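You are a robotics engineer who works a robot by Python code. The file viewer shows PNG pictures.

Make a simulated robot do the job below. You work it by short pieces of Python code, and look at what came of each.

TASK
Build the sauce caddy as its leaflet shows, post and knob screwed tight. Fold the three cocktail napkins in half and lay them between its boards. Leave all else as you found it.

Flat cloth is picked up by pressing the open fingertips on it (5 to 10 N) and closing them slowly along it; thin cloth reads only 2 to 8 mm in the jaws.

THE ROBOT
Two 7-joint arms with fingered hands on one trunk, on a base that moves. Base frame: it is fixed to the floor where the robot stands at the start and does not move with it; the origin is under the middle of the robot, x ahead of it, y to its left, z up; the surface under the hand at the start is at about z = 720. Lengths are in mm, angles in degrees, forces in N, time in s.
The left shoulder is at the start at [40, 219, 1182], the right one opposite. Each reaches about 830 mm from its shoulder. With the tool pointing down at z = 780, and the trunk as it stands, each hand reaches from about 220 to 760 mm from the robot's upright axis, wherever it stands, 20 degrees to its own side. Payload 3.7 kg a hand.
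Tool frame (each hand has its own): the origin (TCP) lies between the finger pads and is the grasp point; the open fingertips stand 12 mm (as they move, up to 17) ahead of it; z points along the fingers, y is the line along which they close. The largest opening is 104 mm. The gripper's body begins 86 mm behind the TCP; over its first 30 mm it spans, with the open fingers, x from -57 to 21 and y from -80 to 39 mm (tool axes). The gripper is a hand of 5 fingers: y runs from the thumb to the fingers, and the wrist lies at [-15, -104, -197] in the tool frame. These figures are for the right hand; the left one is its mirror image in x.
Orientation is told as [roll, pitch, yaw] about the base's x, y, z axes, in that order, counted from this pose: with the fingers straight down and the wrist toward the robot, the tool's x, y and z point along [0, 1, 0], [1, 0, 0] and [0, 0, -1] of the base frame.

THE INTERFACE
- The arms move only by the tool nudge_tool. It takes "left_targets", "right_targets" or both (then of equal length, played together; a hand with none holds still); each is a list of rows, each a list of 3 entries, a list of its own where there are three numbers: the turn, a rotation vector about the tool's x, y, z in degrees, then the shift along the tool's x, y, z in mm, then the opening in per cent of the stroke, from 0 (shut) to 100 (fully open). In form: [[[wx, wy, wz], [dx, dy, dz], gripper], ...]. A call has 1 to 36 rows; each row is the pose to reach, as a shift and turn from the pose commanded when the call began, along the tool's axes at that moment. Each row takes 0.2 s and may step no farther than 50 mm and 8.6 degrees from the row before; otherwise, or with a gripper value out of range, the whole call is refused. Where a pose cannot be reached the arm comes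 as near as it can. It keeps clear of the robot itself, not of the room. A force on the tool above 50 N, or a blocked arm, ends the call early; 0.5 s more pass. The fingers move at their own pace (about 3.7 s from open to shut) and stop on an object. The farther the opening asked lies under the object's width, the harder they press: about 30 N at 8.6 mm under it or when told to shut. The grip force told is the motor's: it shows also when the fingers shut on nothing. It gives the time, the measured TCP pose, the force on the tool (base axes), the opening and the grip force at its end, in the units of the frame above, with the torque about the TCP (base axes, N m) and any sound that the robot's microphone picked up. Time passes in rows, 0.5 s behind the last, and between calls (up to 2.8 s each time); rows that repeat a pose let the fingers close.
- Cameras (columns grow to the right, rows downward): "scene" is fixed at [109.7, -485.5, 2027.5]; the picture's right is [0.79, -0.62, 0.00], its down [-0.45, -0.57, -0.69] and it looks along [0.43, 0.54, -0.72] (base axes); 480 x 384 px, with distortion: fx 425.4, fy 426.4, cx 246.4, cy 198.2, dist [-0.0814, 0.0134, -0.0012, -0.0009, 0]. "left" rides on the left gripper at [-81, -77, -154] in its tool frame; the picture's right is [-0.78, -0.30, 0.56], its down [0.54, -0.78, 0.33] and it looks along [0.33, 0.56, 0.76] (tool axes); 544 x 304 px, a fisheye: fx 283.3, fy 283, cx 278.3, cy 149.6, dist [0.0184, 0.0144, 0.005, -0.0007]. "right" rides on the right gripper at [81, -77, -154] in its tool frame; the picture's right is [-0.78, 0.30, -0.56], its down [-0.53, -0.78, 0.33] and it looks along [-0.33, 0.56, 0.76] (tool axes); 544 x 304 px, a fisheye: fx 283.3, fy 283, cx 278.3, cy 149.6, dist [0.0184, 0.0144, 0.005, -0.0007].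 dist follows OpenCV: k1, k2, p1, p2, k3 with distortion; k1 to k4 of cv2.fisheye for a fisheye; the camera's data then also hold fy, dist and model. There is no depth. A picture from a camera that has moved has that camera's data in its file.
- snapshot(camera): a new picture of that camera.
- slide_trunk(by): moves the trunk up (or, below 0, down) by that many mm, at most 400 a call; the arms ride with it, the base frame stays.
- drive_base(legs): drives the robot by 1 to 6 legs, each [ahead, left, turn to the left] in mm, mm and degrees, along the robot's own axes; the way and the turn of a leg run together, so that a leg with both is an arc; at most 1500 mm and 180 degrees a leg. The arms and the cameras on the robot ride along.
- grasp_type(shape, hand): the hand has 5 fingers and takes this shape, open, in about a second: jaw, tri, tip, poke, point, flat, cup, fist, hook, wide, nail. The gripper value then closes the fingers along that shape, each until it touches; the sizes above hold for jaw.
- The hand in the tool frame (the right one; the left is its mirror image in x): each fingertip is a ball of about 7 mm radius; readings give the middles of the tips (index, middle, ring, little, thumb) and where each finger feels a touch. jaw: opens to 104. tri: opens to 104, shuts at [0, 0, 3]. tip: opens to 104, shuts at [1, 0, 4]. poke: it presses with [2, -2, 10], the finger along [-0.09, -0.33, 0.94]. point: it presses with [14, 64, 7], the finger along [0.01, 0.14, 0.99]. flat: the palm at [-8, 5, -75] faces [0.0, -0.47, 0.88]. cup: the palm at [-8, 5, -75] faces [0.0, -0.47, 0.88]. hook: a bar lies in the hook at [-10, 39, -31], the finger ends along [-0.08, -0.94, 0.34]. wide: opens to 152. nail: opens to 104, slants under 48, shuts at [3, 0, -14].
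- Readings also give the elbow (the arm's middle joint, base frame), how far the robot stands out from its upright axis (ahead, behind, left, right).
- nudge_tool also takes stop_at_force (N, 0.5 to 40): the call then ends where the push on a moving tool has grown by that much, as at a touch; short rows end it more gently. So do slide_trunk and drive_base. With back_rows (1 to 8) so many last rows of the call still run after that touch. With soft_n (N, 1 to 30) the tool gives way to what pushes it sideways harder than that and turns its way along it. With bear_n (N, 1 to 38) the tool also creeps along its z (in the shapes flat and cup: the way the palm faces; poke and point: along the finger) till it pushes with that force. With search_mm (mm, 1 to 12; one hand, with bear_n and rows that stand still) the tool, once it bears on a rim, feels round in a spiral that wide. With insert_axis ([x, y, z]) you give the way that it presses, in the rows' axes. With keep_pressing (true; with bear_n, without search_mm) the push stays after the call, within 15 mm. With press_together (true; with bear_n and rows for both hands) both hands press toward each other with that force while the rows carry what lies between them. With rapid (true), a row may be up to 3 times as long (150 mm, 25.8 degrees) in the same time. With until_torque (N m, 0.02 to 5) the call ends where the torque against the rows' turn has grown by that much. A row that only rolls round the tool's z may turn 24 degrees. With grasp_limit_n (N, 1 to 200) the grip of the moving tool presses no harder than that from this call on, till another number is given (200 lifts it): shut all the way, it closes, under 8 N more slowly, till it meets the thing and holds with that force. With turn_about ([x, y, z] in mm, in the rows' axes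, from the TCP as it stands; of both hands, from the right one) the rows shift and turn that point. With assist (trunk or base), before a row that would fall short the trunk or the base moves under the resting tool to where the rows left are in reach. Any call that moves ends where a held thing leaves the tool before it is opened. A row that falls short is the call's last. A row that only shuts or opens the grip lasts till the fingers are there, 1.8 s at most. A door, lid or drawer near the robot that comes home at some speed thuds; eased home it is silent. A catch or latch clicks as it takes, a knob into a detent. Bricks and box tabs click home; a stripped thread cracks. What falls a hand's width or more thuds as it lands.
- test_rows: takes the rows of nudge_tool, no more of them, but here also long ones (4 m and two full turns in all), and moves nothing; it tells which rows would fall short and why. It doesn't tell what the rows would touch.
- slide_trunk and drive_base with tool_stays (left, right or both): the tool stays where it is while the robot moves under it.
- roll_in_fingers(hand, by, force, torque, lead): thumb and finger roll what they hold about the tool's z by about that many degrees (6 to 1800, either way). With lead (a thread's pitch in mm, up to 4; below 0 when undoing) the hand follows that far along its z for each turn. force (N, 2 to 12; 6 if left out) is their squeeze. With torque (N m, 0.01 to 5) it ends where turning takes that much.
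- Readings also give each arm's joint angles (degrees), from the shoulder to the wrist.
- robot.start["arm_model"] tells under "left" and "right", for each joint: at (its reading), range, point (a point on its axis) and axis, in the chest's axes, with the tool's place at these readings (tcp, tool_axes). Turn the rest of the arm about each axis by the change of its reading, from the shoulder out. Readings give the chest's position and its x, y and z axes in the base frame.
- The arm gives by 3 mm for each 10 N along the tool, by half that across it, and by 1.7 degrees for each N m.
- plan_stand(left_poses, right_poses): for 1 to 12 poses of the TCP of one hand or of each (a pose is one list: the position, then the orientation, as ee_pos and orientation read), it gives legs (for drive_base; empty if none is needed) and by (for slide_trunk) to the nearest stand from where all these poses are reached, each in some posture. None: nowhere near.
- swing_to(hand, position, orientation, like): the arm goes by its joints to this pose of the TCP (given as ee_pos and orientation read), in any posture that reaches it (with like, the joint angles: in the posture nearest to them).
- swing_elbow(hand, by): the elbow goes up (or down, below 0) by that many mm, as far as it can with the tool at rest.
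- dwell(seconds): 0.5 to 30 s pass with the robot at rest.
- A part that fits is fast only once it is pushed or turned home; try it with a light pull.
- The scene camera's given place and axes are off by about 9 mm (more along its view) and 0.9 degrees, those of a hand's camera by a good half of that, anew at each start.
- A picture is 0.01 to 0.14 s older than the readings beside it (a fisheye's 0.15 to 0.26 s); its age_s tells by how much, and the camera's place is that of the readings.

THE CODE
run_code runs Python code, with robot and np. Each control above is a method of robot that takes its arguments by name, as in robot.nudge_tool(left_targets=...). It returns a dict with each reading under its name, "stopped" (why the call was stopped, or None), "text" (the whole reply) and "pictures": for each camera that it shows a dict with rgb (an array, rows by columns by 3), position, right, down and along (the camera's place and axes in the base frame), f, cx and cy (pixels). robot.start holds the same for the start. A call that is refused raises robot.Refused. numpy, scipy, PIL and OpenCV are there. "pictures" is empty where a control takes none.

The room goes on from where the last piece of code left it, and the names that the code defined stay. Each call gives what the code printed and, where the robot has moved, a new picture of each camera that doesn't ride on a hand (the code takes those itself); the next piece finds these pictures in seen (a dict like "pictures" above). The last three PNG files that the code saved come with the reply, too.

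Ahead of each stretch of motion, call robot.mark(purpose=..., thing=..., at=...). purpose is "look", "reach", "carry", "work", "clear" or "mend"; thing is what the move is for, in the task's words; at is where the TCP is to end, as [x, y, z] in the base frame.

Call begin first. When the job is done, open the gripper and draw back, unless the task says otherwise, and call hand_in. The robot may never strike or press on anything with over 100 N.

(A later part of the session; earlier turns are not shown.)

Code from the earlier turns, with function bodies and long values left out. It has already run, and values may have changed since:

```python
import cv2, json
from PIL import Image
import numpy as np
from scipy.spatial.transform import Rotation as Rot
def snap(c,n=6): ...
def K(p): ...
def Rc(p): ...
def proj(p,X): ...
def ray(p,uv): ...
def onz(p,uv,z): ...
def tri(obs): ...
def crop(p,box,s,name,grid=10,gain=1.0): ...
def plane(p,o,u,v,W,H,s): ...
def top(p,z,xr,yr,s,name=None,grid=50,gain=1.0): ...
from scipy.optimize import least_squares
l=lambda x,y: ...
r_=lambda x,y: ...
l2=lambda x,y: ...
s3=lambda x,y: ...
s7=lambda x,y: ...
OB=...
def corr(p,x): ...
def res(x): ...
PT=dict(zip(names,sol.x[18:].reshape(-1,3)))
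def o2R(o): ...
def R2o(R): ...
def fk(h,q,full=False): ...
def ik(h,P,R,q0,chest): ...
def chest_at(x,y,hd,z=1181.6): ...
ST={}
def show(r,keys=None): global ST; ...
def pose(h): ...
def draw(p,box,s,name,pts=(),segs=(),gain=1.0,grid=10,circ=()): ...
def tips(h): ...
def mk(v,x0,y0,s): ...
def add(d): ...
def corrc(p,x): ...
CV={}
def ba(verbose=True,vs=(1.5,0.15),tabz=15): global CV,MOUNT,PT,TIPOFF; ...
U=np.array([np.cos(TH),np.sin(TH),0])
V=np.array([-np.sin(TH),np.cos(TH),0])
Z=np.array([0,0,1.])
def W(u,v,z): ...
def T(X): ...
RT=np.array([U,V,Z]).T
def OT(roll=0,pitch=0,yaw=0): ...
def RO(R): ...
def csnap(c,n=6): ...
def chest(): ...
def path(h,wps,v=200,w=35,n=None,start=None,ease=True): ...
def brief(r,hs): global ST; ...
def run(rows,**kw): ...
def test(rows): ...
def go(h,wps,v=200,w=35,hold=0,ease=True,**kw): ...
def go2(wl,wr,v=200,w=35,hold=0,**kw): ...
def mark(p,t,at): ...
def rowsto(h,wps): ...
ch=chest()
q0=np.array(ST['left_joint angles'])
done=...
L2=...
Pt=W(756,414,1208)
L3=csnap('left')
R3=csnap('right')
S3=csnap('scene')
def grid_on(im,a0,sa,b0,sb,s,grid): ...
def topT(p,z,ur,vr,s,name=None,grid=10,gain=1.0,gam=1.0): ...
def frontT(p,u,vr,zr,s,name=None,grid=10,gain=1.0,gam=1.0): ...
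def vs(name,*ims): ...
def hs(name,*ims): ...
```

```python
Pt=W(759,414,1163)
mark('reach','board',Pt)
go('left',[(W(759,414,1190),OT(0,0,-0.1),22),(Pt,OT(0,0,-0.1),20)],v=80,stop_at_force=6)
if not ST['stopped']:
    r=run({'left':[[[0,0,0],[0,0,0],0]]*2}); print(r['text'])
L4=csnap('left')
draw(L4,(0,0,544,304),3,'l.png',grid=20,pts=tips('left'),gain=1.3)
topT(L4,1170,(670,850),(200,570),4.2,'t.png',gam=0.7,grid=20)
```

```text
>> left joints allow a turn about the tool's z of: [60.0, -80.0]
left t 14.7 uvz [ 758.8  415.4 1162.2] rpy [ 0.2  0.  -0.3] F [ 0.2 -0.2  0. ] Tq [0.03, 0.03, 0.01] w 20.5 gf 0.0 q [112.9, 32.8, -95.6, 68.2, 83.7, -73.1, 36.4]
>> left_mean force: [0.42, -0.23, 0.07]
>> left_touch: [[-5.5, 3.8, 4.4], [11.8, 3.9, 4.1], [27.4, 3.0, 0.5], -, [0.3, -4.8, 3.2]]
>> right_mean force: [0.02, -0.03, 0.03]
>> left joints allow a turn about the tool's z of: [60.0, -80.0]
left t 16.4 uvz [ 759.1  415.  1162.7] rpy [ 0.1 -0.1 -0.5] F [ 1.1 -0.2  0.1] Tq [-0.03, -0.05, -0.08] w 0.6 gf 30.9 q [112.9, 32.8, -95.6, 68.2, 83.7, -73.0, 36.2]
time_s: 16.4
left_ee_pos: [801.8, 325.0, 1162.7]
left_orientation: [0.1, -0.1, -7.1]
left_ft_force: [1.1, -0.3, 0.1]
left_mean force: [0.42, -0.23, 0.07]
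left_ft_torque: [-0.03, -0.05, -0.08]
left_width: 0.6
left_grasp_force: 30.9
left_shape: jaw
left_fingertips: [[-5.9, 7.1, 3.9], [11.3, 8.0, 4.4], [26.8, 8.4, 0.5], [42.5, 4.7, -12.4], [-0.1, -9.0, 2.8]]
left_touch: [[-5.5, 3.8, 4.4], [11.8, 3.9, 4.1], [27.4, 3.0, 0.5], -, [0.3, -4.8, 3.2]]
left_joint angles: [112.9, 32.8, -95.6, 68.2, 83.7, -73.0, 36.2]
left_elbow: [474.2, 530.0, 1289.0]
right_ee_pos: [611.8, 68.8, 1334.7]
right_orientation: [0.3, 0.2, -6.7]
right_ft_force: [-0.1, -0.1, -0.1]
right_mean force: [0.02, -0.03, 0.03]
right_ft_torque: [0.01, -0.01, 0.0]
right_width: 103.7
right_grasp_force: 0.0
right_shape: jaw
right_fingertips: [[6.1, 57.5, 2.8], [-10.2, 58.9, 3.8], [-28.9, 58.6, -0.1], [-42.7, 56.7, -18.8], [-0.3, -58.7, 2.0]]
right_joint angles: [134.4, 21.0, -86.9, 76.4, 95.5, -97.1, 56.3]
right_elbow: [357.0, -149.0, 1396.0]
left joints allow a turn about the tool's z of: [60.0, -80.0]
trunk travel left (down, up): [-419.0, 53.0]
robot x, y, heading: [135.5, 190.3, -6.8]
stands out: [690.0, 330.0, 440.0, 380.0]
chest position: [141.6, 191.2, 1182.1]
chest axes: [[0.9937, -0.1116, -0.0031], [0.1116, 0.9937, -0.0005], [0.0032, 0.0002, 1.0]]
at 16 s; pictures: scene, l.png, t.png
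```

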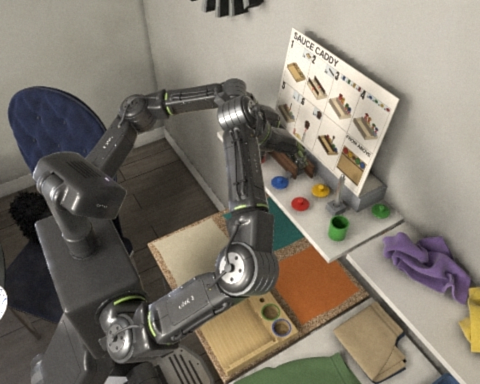

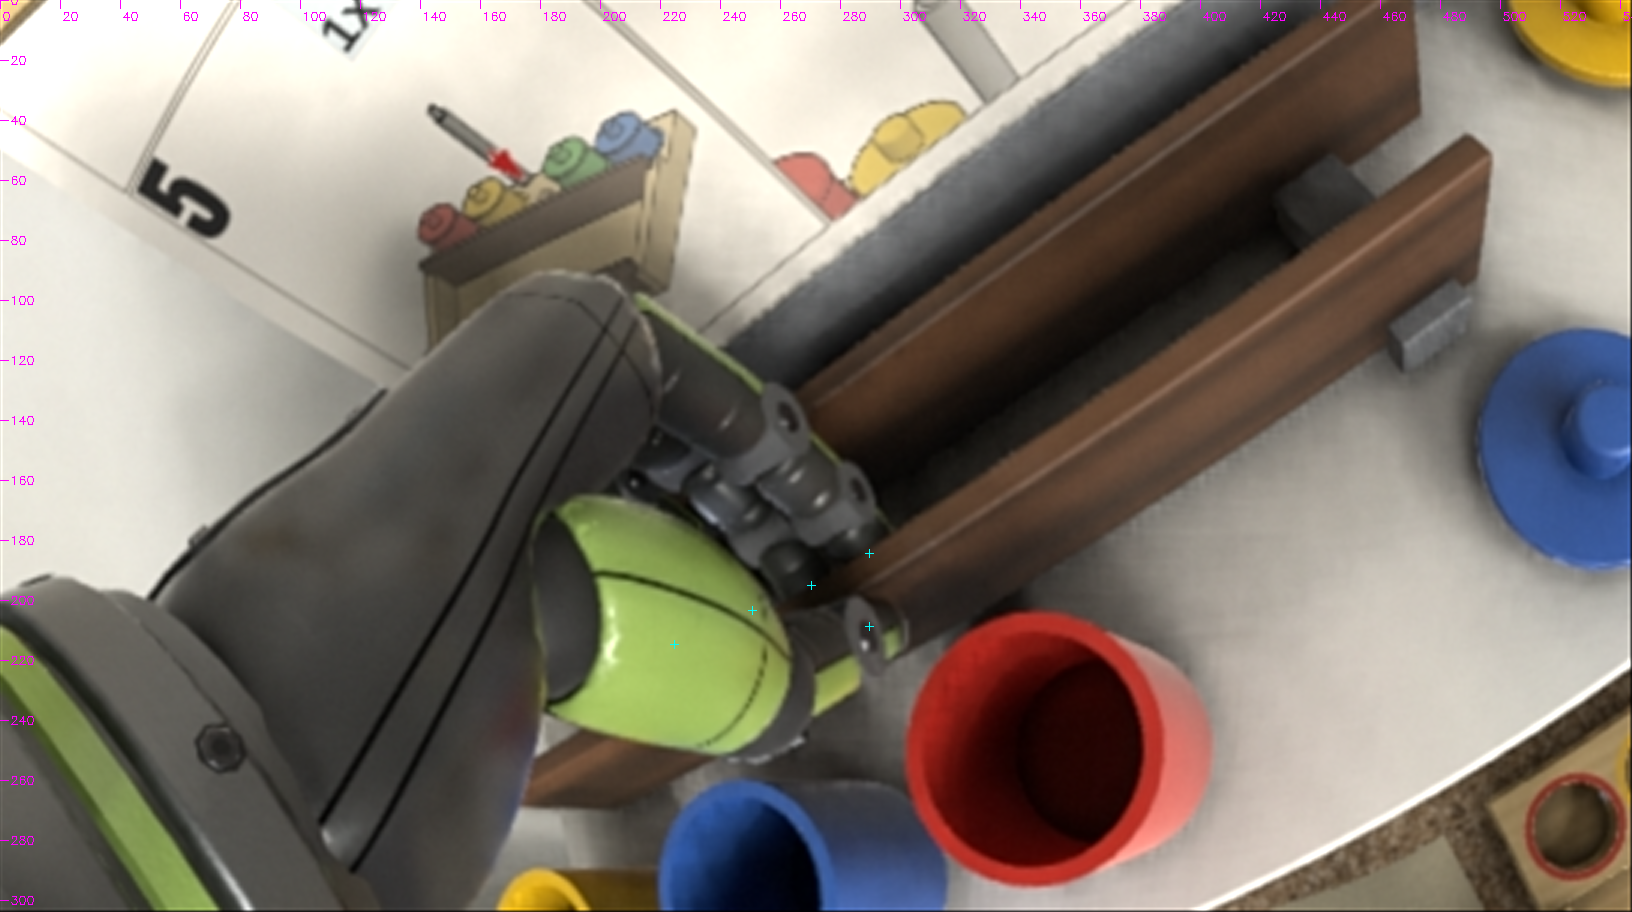

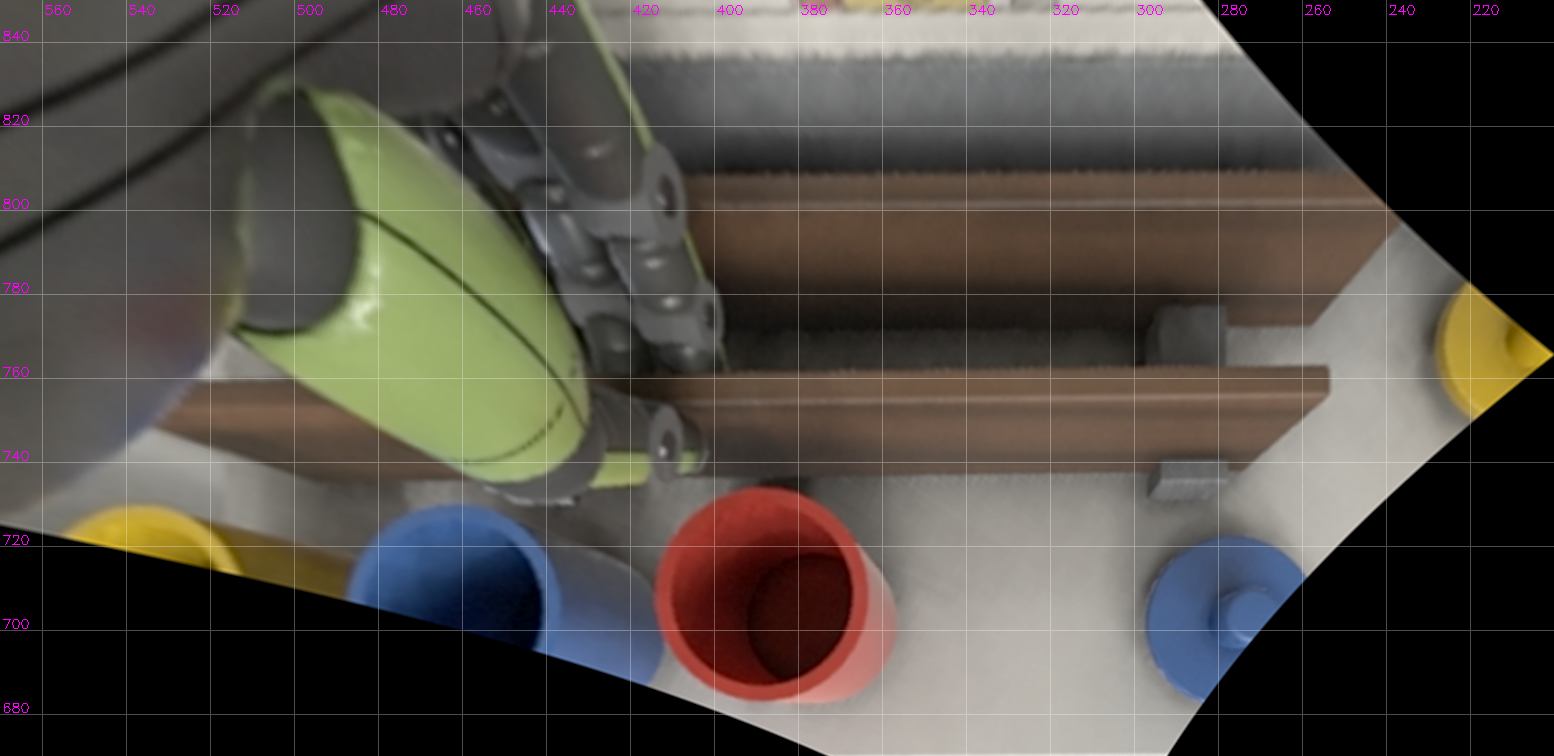

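```python
P,R=pose('left'); p=T(P)
Pt=W(523,145,826)
mark('carry','board',Pt)
rows=path('left',[(W(p[0],p[1],1200),R,0),(W(745,413,1240),OT(),0),(W(600,385,1235),OT(),0),(W(545,300,1020),OT(),0),(W(525,165,865),OT(),0),(Pt,OT(),0)],v=190)
print(len(rows)); t=test({'left':rows})
if 'every row' in t['text']:
    run({'left':rows})
    L5=csnap('left'); R5=csnap('right'); S5=csnap('scene')
    print(ST['left_fingertips'])
    draw(L5,(0,0,544,304),3,'l.png',grid=20,gain=1.3,pts=[PT[n] for n in('sFL','sFR','hole','hr','hy','hg','hb')])
    topT(L5,765,(440,640),(-50,310),4.4,'t.png',gam=0.7,grid=20)
    draw(R5,(0,140,240,304),6.5,'r.png',gain=1.4)
```

```text
22
test: every row is in reach
left fingertips at the last pose, as now bent (base frame): [[544.0, 76.0, 822.0], [545.0, 93.0, 822.0], [547.0, 109.0, 826.0], [546.0, 125.0, 838.0], [527.0, 84.0, 823.0]]
>> left_touch: [[-6.0, 5.5, 3.2], [9.9, 2.4, 2.7], [27.2, 1.6, 0.3], -, [0.1, -4.2, 2.9]]
>> left joints allow a turn about the tool's z of: [80.0, -90.0]
left t 22.0 uvz [523.5 143.8 827.2] rpy [0.1 0.2 0.3] F [-0.   0.2 -0.7] Tq [-0.02, -0.01, -0.02] w 0.6 gf 30.2 q [84.6, 2.5, -115.2, 104.4, 41.8, -80.8, 116.1]
[[-5.9, 7.1, 3.9], [11.4, 7.2, 2.5], [26.4, 6.3, -0.2], [42.5, 4.7, -12.4], [-1.3, -9.1, 3.7]]
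at 22 s; pictures: scene, l.png, t.png, r.png
```

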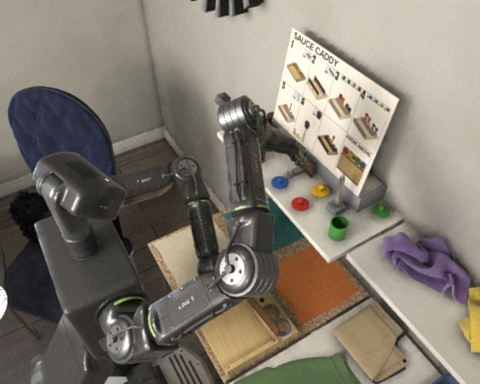

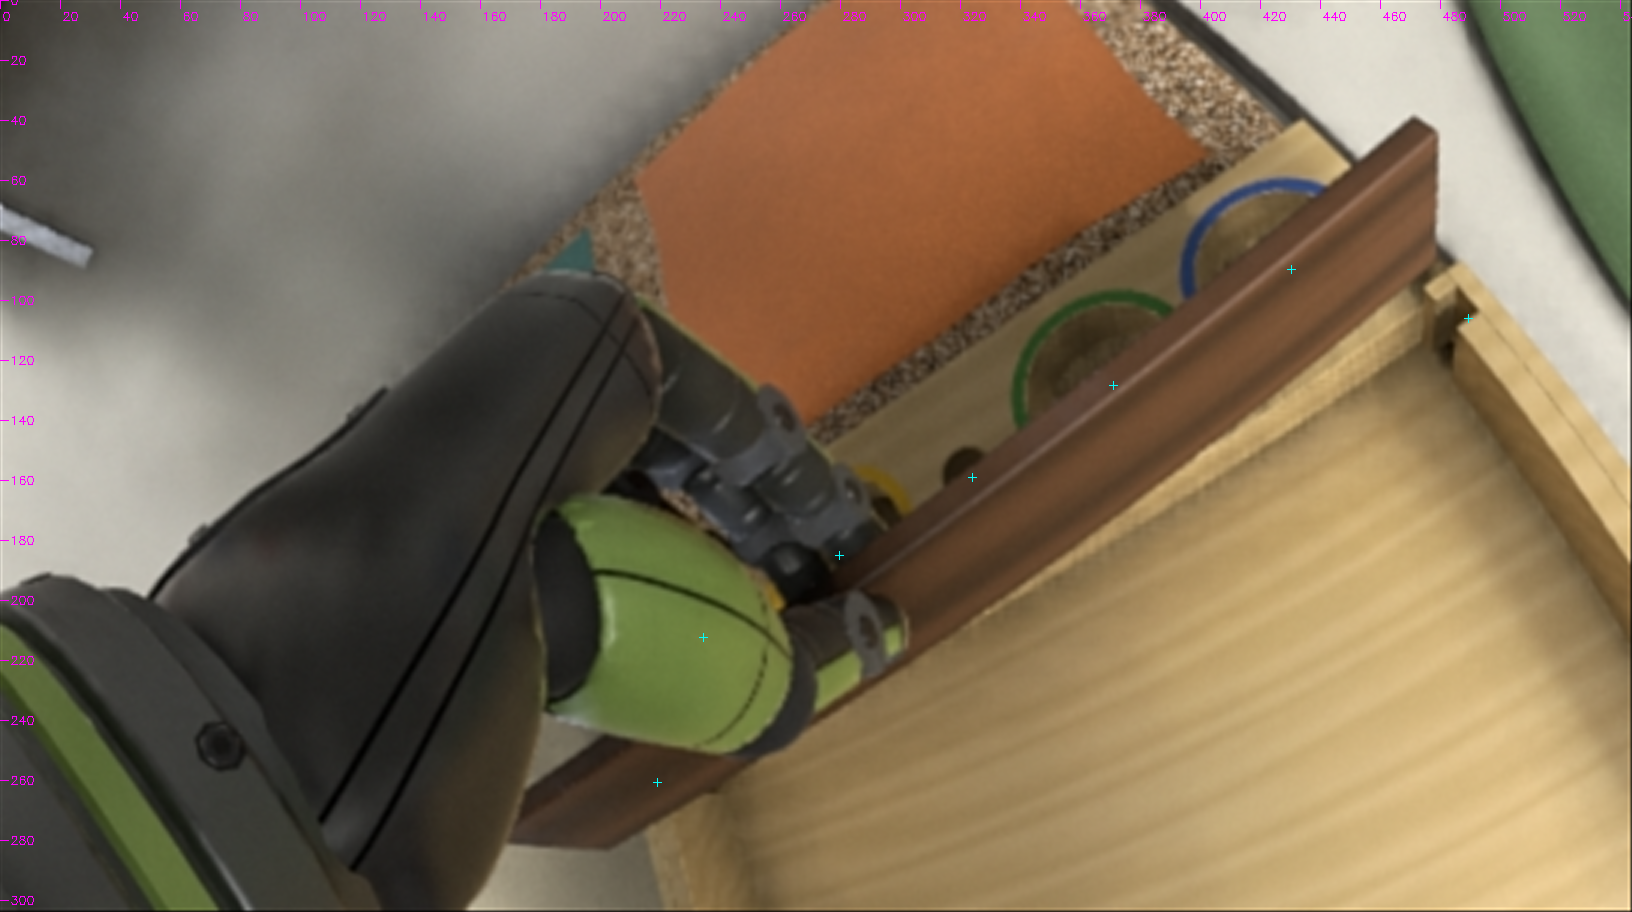

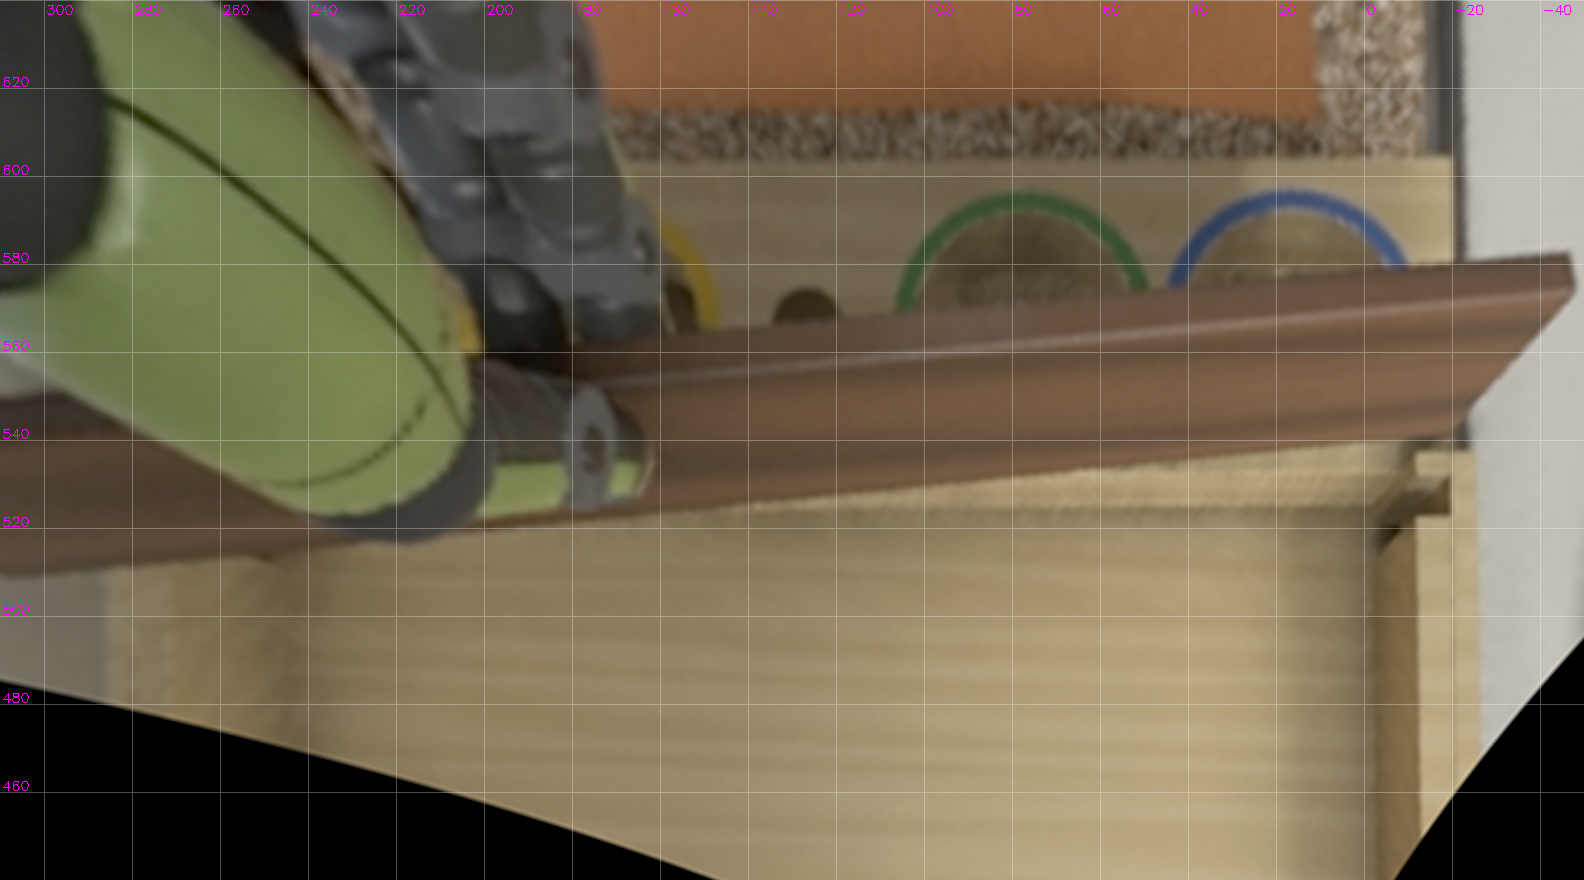

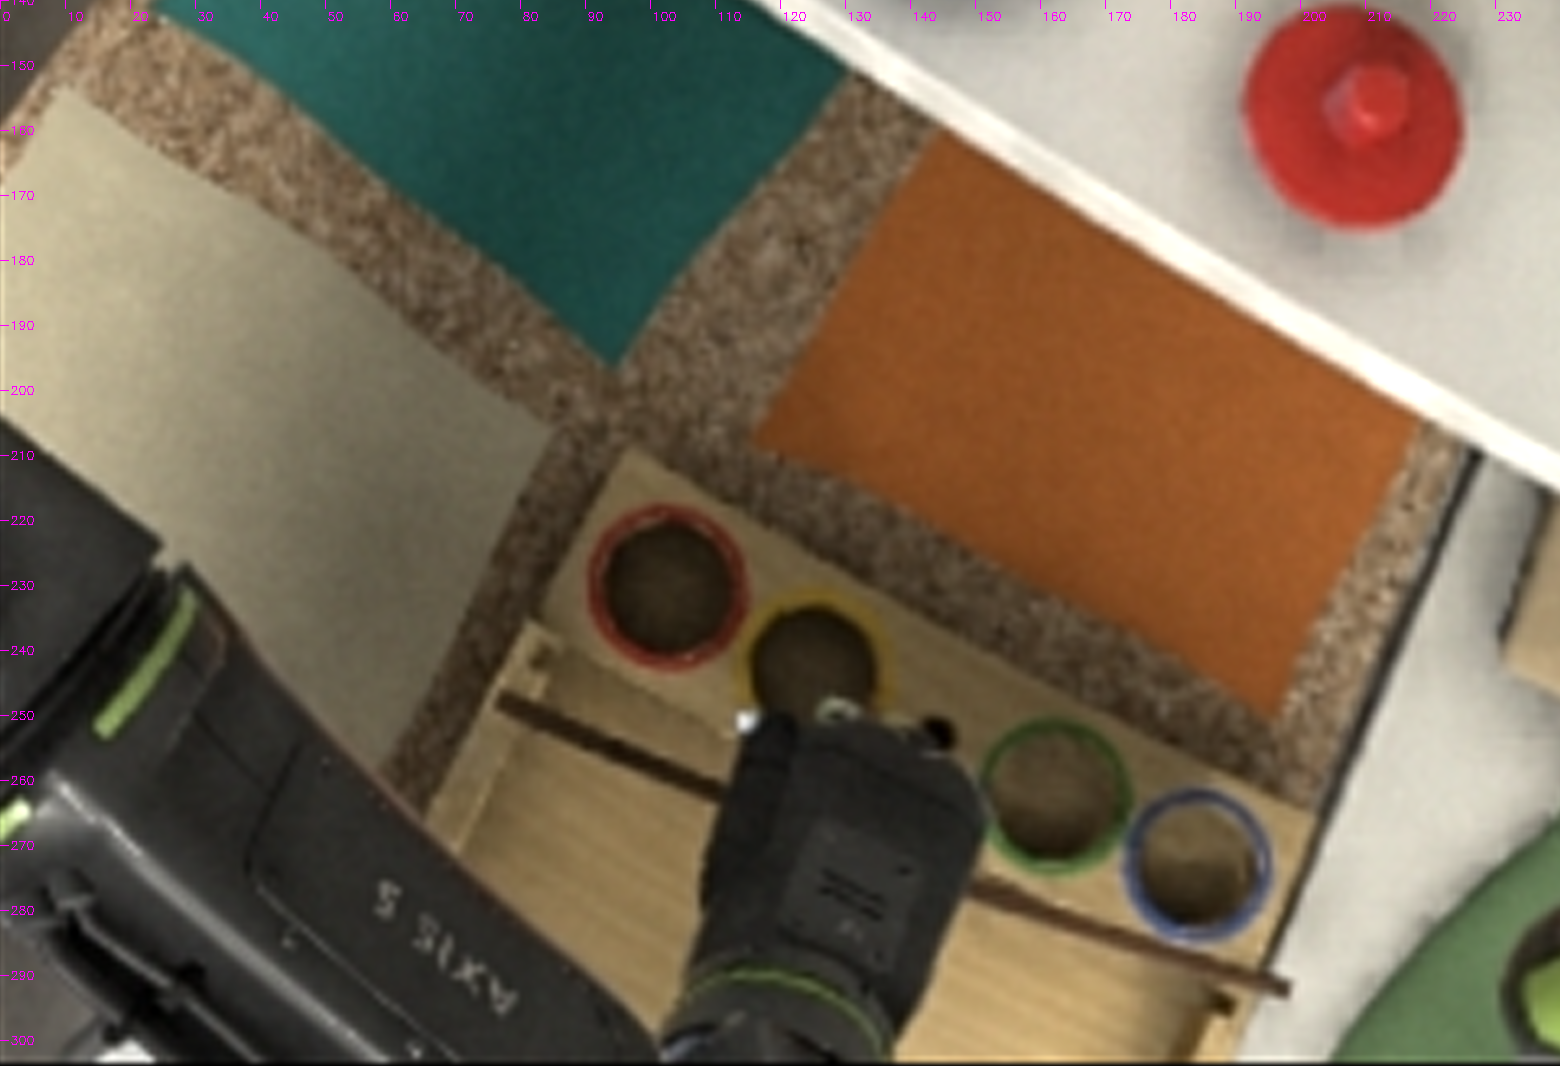

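```python
hs('l.png',crop(L5,(445,25,515,135),11,None,gain=1.3),crop(L5,(160,225,260,304),8,None,gain=1.6))
from scipy.ndimage import map_coordinates, gaussian_filter
def edgepts(p,A,B,n=20,rng=3.0,sig=0.6,thr=2.0):
    """image points of the strongest edge near the 3D segment A-B"""
    img=p.setdefault('sm',None)
    if img is None: img=p['sm']=np.stack([gaussian_filter(np.sqrt(p['rgb'][...,c].astype(float)*255),sig) for c in range(3)],-1)
    X=np.linspace(A,B,n); uv=proj(p,X); t=proj(p,X+(np.array(B)-A)*1e-3)-uv; t/=np.linalg.norm(t,axis=1)[:,None]; nn=np.c_[-t[:,1],t[:,0]]
    s=np.arange(-rng,rng+.01,0.1); out=[]
    for u,nv,tv in zip(uv,nn,t):
        if not(2<u[0]<img.shape[1]-3 and 2<u[1]<img.shape[0]-3): continue
        pr=0
        for k in(-1,0,1):
            q=u+s[:,None]*nv+k*tv*0.7; pr=pr+np.stack([map_coordinates(img[...,c],[q[:,1],q[:,0]],order=1) for c in range(3)],-1)/3
        g=np.linalg.norm(gaussian_filter(np.gradient(pr,0.1,axis=0),(4,0)),axis=1); i=g.argmax()
        if g[i]>thr and 0<i<len(s)-1: out.append(u+s[i]*nv)
    return np.array(out).reshape(-1,2)
def lineres(p,uv,A,B):
    if len(uv)==0: return np.zeros(0)
    n=np.cross(A-p['position'],B-p['position']); n/=np.linalg.norm(n); return ray(p,uv)@n*p['f']
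def fitmodel(model,x0,sig,edges,pts=(),its=(3,2,1.5),show=True):
    """model(x)->dict of 3D points; edges: (pic,a,b,t0,t1,n); pts: (pic,name,uv,sigma)"""
    x0=np.array(x0,float); x=x0.copy(); sig=np.array(sig,float); E=[]
    def res(x):
        M=model(x); r=[(x-x0)/sig]
        for p,nm,uv,sg in pts: r.append((proj(p,M[nm])[0]-uv)/sg)
        for (p,a,b,*_),uv in zip(edges,E): r.append(lineres(p,uv,M[a],M[b])/0.5)
        return np.concatenate(r)
    if pts: x=least_squares(res,x,x_scale=sig).x
    for rg in its:
        M=model(x); E=[edgepts(p,M[a]+(M[b]-M[a])*t0,M[a]+(M[b]-M[a])*t1,n,rg) for p,a,b,t0,t1,n in edges]
        x=least_squares(res,x,x_scale=sig,loss='soft_l1').x
    M=model(x)
    if show:
        for (p,a,b,*_),uv in zip(edges,E):
            r=lineres(p,uv,M[a],M[b]); print('  ',a,b,len(uv),'%.2f %.2f'%((r.mean(),r.std()) if len(r) else (0,0)),end=';')
        for p,nm,uv,sg in pts: print(nm,np.round(proj(p,M[nm])[0]-uv,1),end=';')
        print()
    return x,M
def board(x):
    # x: centre u,v,z, rot about u,v,z, L,H,t ; names: L/R, t/b (top,bottom), f/k (front, back)
    Rb=Rot.from_rotvec(np.radians(x[3:6])).as_matrix(); M={}
    for a,sa in(('L',1),('R',-1)):
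        for b,sb in(('t',1),('b',-1)):
            for c,sc in(('f',-1),('k',1)): M[a+b+c]=RT@(x[:3]+Rb@np.array([sc*x[8]/2,sa*x[6]/2,sb*x[7]/2]))
    return M
a=mk(0,440,15,9); b=mk(0,180,220,9)
xb,M=fitmodel(board,[759,400.7,1145,0,0,0,292.5,50,8],[3,3,1,.2,1,1,3,3,1],
  [(L3,'Ltk','Rtk',.55,.97,20),(L3,'Lbf','Rbf',.55,.8,10),(L3,'Rtf','Rbf',.1,.9,8),(L3,'Ltf','Lbf',.1,.6,6),(L3,'Rtf','Rtk',.3,.7,3),(L3,'Ltf','Ltk',.3,.7,3)],
  [(L3,'Rtk',a(390,610)[1],.7),(L3,'Rtf',a(446,665)[1],.7),(L3,'Rbf',a(416,930)[1],.7),(L3,'Ltf',b(811-634,392)[1],.7),(L3,'Ltk',b(805-634,328)[1],.7)])
with np.printoptions(precision=2): print(xb)
```

```text
Ltk Rtk 19 0.01 0.17;   Lbf Rbf 10 0.01 0.21;   Rtf Rbf 8 0.01 0.11;   Ltf Lbf 6 0.03 0.05;   Rtf Rtk 3 -0.03 0.04;   Ltf Ltk 3 0.01 0.12;Rtk [-0.  -0.2];Rtf [0.1 0.7];Rbf [-0.2  0.2];Ltf [ 0.4 -0.1];Ltk [-0.3  0.4];
[ 759.2   400.74 1145.09    0.      0.38    0.23  293.34   49.24    7.18]
at 22 s; pictures: l.png
```

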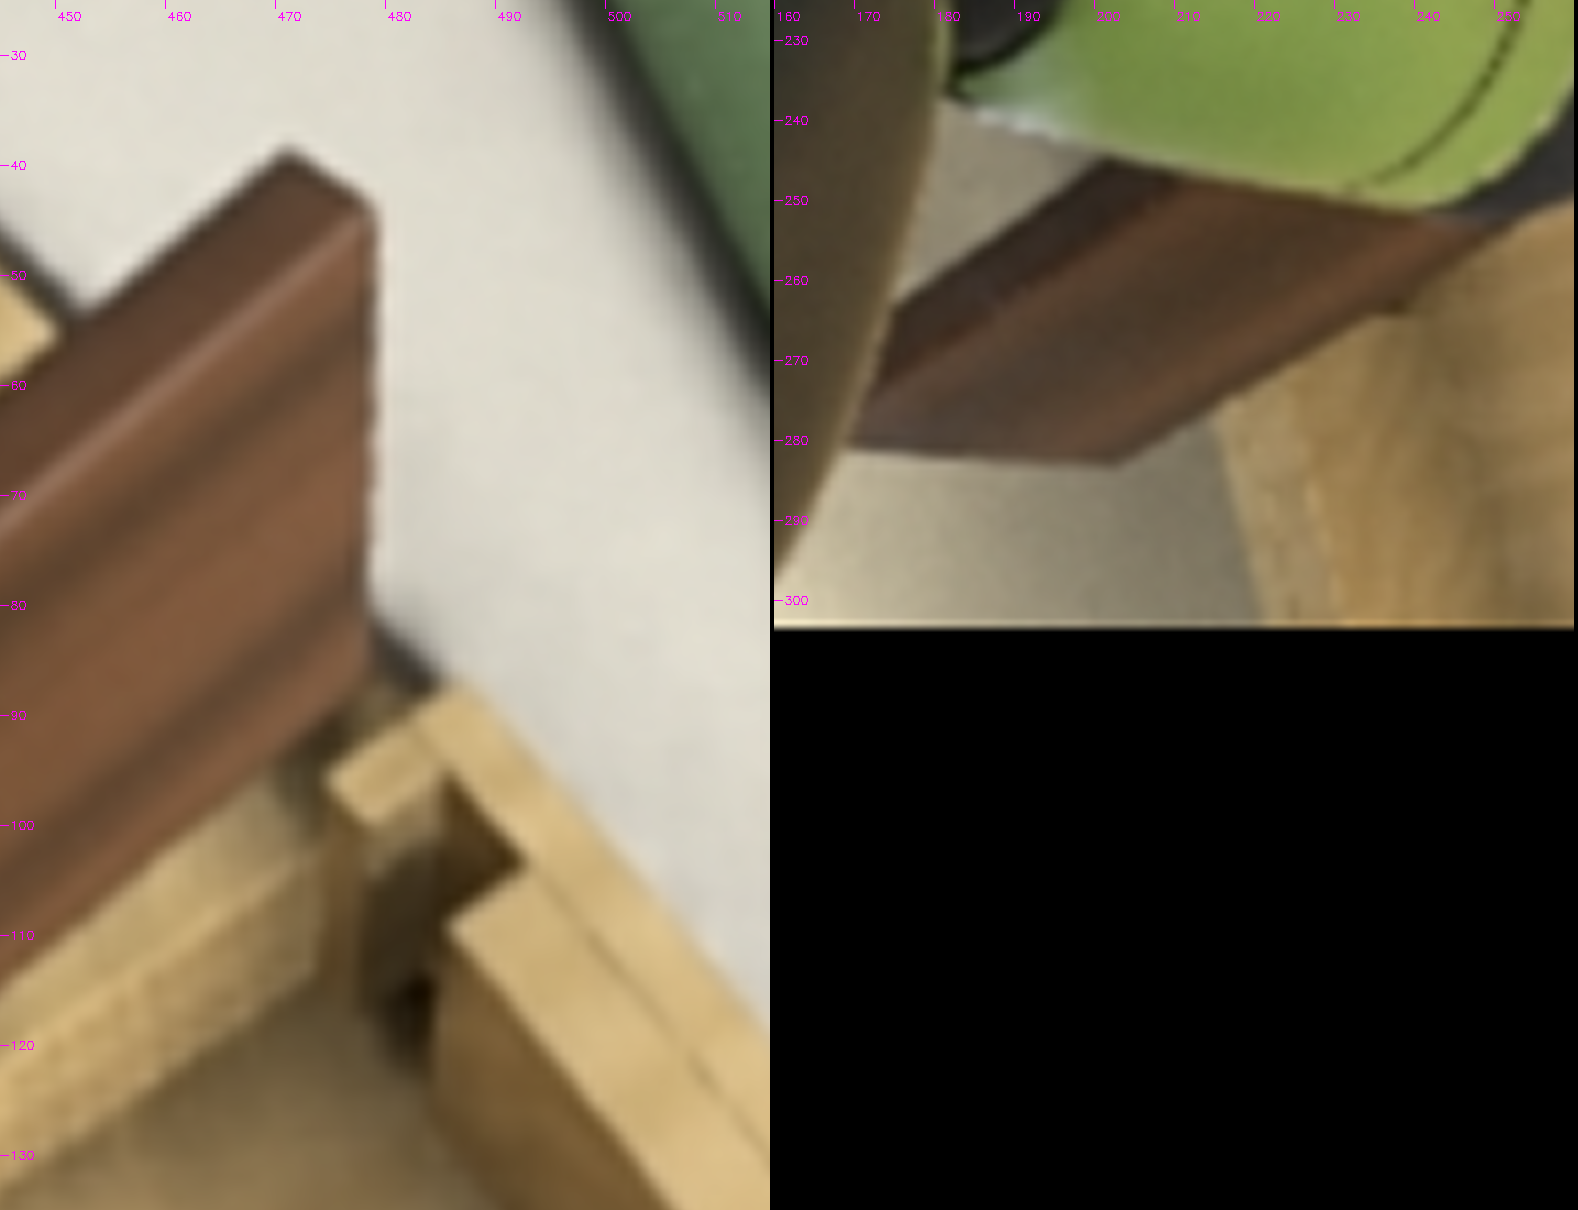

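```python
def caddy(x):
    # 0-2: far slot pair centre (u,v, wall top z); 3-5 rot; 6 outer half width; 7 wall; 8 slot depth; 9 slot width; 10 slot spacing; 11 block far edge; 12 block drop; 13 floor drop; 14 block front; 15 ring u; 16,17 ring v
    Rb=Rot.from_rotvec(np.radians(x[3:6])).as_matrix(); M={}
    f=lambda u,v,z: RT@(x[:3]+Rb@np.array([u,v,z]))
    ho=x[6];hi=ho-x[7];he=hi+x[8];sw=x[9]/2;sp=x[10]
    for s,g in(('L',1),('R',-1)):
        M[s+'oF']=f(x[14],g*ho,0);M[s+'oN']=f(-sp-x[14],g*ho,0)
        M[s+'iF']=f(-sw,g*hi,0);M[s+'iN']=f(-sp+sw,g*hi,0)
        M[s+'iFb']=f(-sw,g*hi,-x[13]);M[s+'iNb']=f(-sp+sw,g*hi,-x[13])
        M[s+'iFF']=f(x[14],g*hi,0); M[s+'iFk']=f(sw,g*hi,0); M[s+'iNf']=f(-sp-sw,g*hi,0); M[s+'iNN']=f(-sp-x[14],g*hi,0)
        M[s+'eFf']=f(-sw,g*he,0);M[s+'eFk']=f(sw,g*he,0);M[s+'eNf']=f(-sp-sw,g*he,0);M[s+'eNk']=f(-sp+sw,g*he,0)
        M[s+'bk']=f(x[11],g*ho,-x[12]);M[s+'bf']=f(x[14],g*ho,-x[12]);M[s+'bfb']=f(x[14],g*ho,-x[13]);M[s+'fl']=f(-sp-x[14],g*ho,-x[13])
        M[s+'sF']=f(0,g*(hi+he)/2,0);M[s+'sN']=f(-sp,g*(hi+he)/2,0)
    for n,v in(('hole',0),('hy',x[16]),('hg',-x[16]),('hr',x[17]),('hb',-x[17])): M[n]=f(x[15],v,-x[12])
    return M
xc0=np.array([523.5,128.2,765,0,0,0,153.5,14,8,9.3,165.5,84,10,34,10,46.5,52,116.])
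pts=[(CV[v],m,uv,.4) for n,m in [('hole','hole'),('hr','hr'),('hy','hy'),('hg','hg'),('hb','hb'),('sFL','LsF'),('sFR','RsF'),('sNL','LsN'),('sNR','RsN'),('bkFL','Lbk'),('bkFR','Rbk')] for v,uv in OB[n]]
ed=[(CV[v],a,b,.15,.85,12) for v in('L','R') for a,b in[('LoF','LoN'),('RoF','RoN'),('LiF','LiN'),('RiF','RiN'),('Lbk','Rbk')]]
xc,M=fitmodel(caddy,xc0,[5,5,5,.2,.2,1,3,1,1,.01,3,3,3,.01,.01,3,2,2],ed,pts,its=(1.5,1.2))
np.set_printoptions(precision=2); print(xc)
# same base as seen from the left hand now
a=mk(0,445,25,11)
pts=[(L5,'RiF',a(445,928)[1],.5),(L5,'ReFf',a(530,860)[1],.5),(L5,'ReFk',a(447,768)[1],.5),(L5,'RiFk',a(374,826)[1],.5),(L5,'RiFF',a(323,779)[1],.5),(L5,'RoF',a(458,678)[1],.5),(L5,'Rbk',(1302/3,119/3),.6),(L5,'RiFb',a(432,1100)[1],1.5)]
ed=[(L5,'RoF','RoN',.1,.45,12),(L5,'RiF','RiN',.05,.5,12),(L5,'LoF','LoN',.14,.3,8),(L5,'Lbk','Rbk',.45,.95,15),(L5,'Lbf','Rbf',.78,.93,6),(L5,'Lbfb','Rbfb',.6,.9,8),(L5,'RiFb','RiNb',.1,.6,10),(L5,'Rbk','Rbf',.1,.4,4)]
xc5,Mc=fitmodel(caddy,xc,[5,5,5,.4,.4,1,.2,1,1,1,.01,1,2,4,2,.01,.01,.01],ed,pts); print(xc5)
b=mk(0,160,225,8)
pts=[(L5,'Rtk',a(289,145)[1],.7),(L5,'Rtf',a(378,208)[1],.7),(L5,'Rbf',a(372,680)[1],.7),(L5,'Lbf',b(1115-774,465)[1],.7)]
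ed=[(L5,'Ltk','Rtk',.55,.97,20),(L5,'Ltk','Rtk',.05,.15,6),(L5,'Lbf','Rbf',.4,.9,20),(L5,'Lbf','Rbf',.02,.15,6),(L5,'Rtf','Rbf',.1,.7,8),(L5,'Ltf','Lbf',.3,.9,6),(L5,'Rtf','Rtk',.3,.7,3)]
xb5,Mb=fitmodel(board,[523,129,809,0,0,5,293.3,49.2,7.2],[4,3,3,2,3,3,.01,.01,.01],ed,pts); print(xb5)
segs=[(Mc[a],Mc[b]) for a,b in[('LoF','LoN'),('RoF','RoN'),('LiF','LiN'),('RiF','RiN'),('Lbk','Rbk'),('Lbf','Rbf'),('Lbfb','Rbfb'),('RiFb','RiNb'),('ReFf','ReFk'),('LeFf','LeFk'),('LiF','LeFf'),('LiF','LiFb')]]+[(Mb[a],Mb[b]) for a,b in[('Ltk','Rtk'),('Ltf','Rtf'),('Lbf','Rbf'),('Ltf','Lbf'),('Rtf','Rbf')]]
draw(L5,(150,20,544,304),4,'t.png',segs=segs,gain=1.3,grid=20,circ=[(Mc['hg'],31),(Mc['hb'],31),(Mc['hole'],7)])
draw(R5,(60,200,220,304),9,'r.png',segs=[(Mb['Ltk'],Mb['Rtk']),(Mb['Ltf'],Mb['Rtf'])],pts=[Mc['LsF'],Mc['RsF'],Mc['hole'],Mc['hr'],Mc['hb']],gain=1.4)
```

```text
LoF LoN 11 0.17 0.18;   RoF RoN 12 -0.28 0.18;   LiF LiN 12 0.20 0.11;   RiF RiN 12 -0.12 0.07;   Lbk Rbk 12 -0.15 0.13;   LoF LoN 12 -0.01 0.19;   RoF RoN 12 0.09 0.15;   LiF LiN 12 0.02 0.04;   RiF RiN 12 0.29 0.17;   Lbk Rbk 12 -0.14 0.05;hole [ 0.1 -0. ];hole [ 0.3 -0.4];hole [-0.1  0. ];hole [-0.1 -0.1];hole [ 0.4 -0.4];hr [0.  0.1];hr [0.  0.1];hr [-0.   0.1];hr [-0.3 -0. ];hy [-0.2  0.3];hy [-0.   0.3];hy [0. 0.];hy [-0.3 -0.1];hg [-0.3 -0.1];hg [0.  0.2];hg [-0.2  0.1];hg [-0.1  0. ];hg [-0.  -0.1];hb [-0.2  0. ];hb [0.1 0.2];hb [-0.  0.];hb [-0.1 -0.1];hb [-0.2 -0.4];LsF [-0.2  0.3];LsF [-0.4  0. ];LsF [ 0. -0.];RsF [0.2 0.1];RsF [-0.   0.4];RsF [-0.2 -0.4];RsF [ 0.2 -0.2];RsF [ 0.1 -0.6];LsN [0.2 0.1];LsN [-0.4 -1.1];LsN [ 0.  -0.9];RsN [-0.2 -0.1];RsN [-0.5  0.1];RsN [-0.3 -0.6];Lbk [-0.2  0.4];Lbk [ 0.1 -0.1];Lbk [ 0.9 -0.4];Lbk [-1.  -0.4];Rbk [ 0.7 -0.4];Rbk [ 0.5 -0.1];Rbk [0.4 0.2];Rbk [ 0.8 -0.3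];Rbk [-0.1 -0.5];
[523.41 128.54 766.2    0.14   0.    -0.09 155.09  14.29   7.32   9.3  165.16  85.26  10.96  34.    10.    46.53  51.99 115.93]
   RoF RoN 9 -0.09 0.06;   RiF RiN 10 0.03 0.06;   LoF LoN 7 -0.00 0.16;   Lbk Rbk 15 -0.04 0.36;   Lbf Rbf 5 -0.10 0.95;   Lbfb Rbfb 8 0.01 0.16;   RiFb RiNb 9 0.00 0.11;   Rbk Rbf 3 0.13 0.00;RiF [ 0.1 -0.4];ReFf [-0.   0.3];ReFk [0.1 0.1];RiFk [-0.7  0.2];RiFF [-0.2 -0.3];RoF [ 0.4 -0.3];Rbk [ 0.1 -0.5];RiFb [-1.3  0.8];
[525.93 129.27 765.79   0.43   0.27   0.66 155.08  13.89   8.     9.39 165.16  85.45  11.11  33.37  10.02  46.53  51.99 115.93]
   Ltk Rtk 19 0.05 0.53;   Ltk Rtk 4 0.15 0.05;   Lbf Rbf 20 0.03 0.20;   Lbf Rbf 6 -0.02 0.09;   Rtf Rbf 8 0.09 0.12;   Ltf Lbf 6 -0.03 0.16;   Rtf Rtk 3 0.01 0.08;Rtk [-0.3 -0.1];Rtf [0.  0.2];Rbf [-0.8  0.3];Lbf [ 0.4 -0. ];
[522.81 131.26 809.58   2.38   1.83   6.78 293.3   49.2    7.2 ]
at 22 s; pictures: t.png, r.png
```

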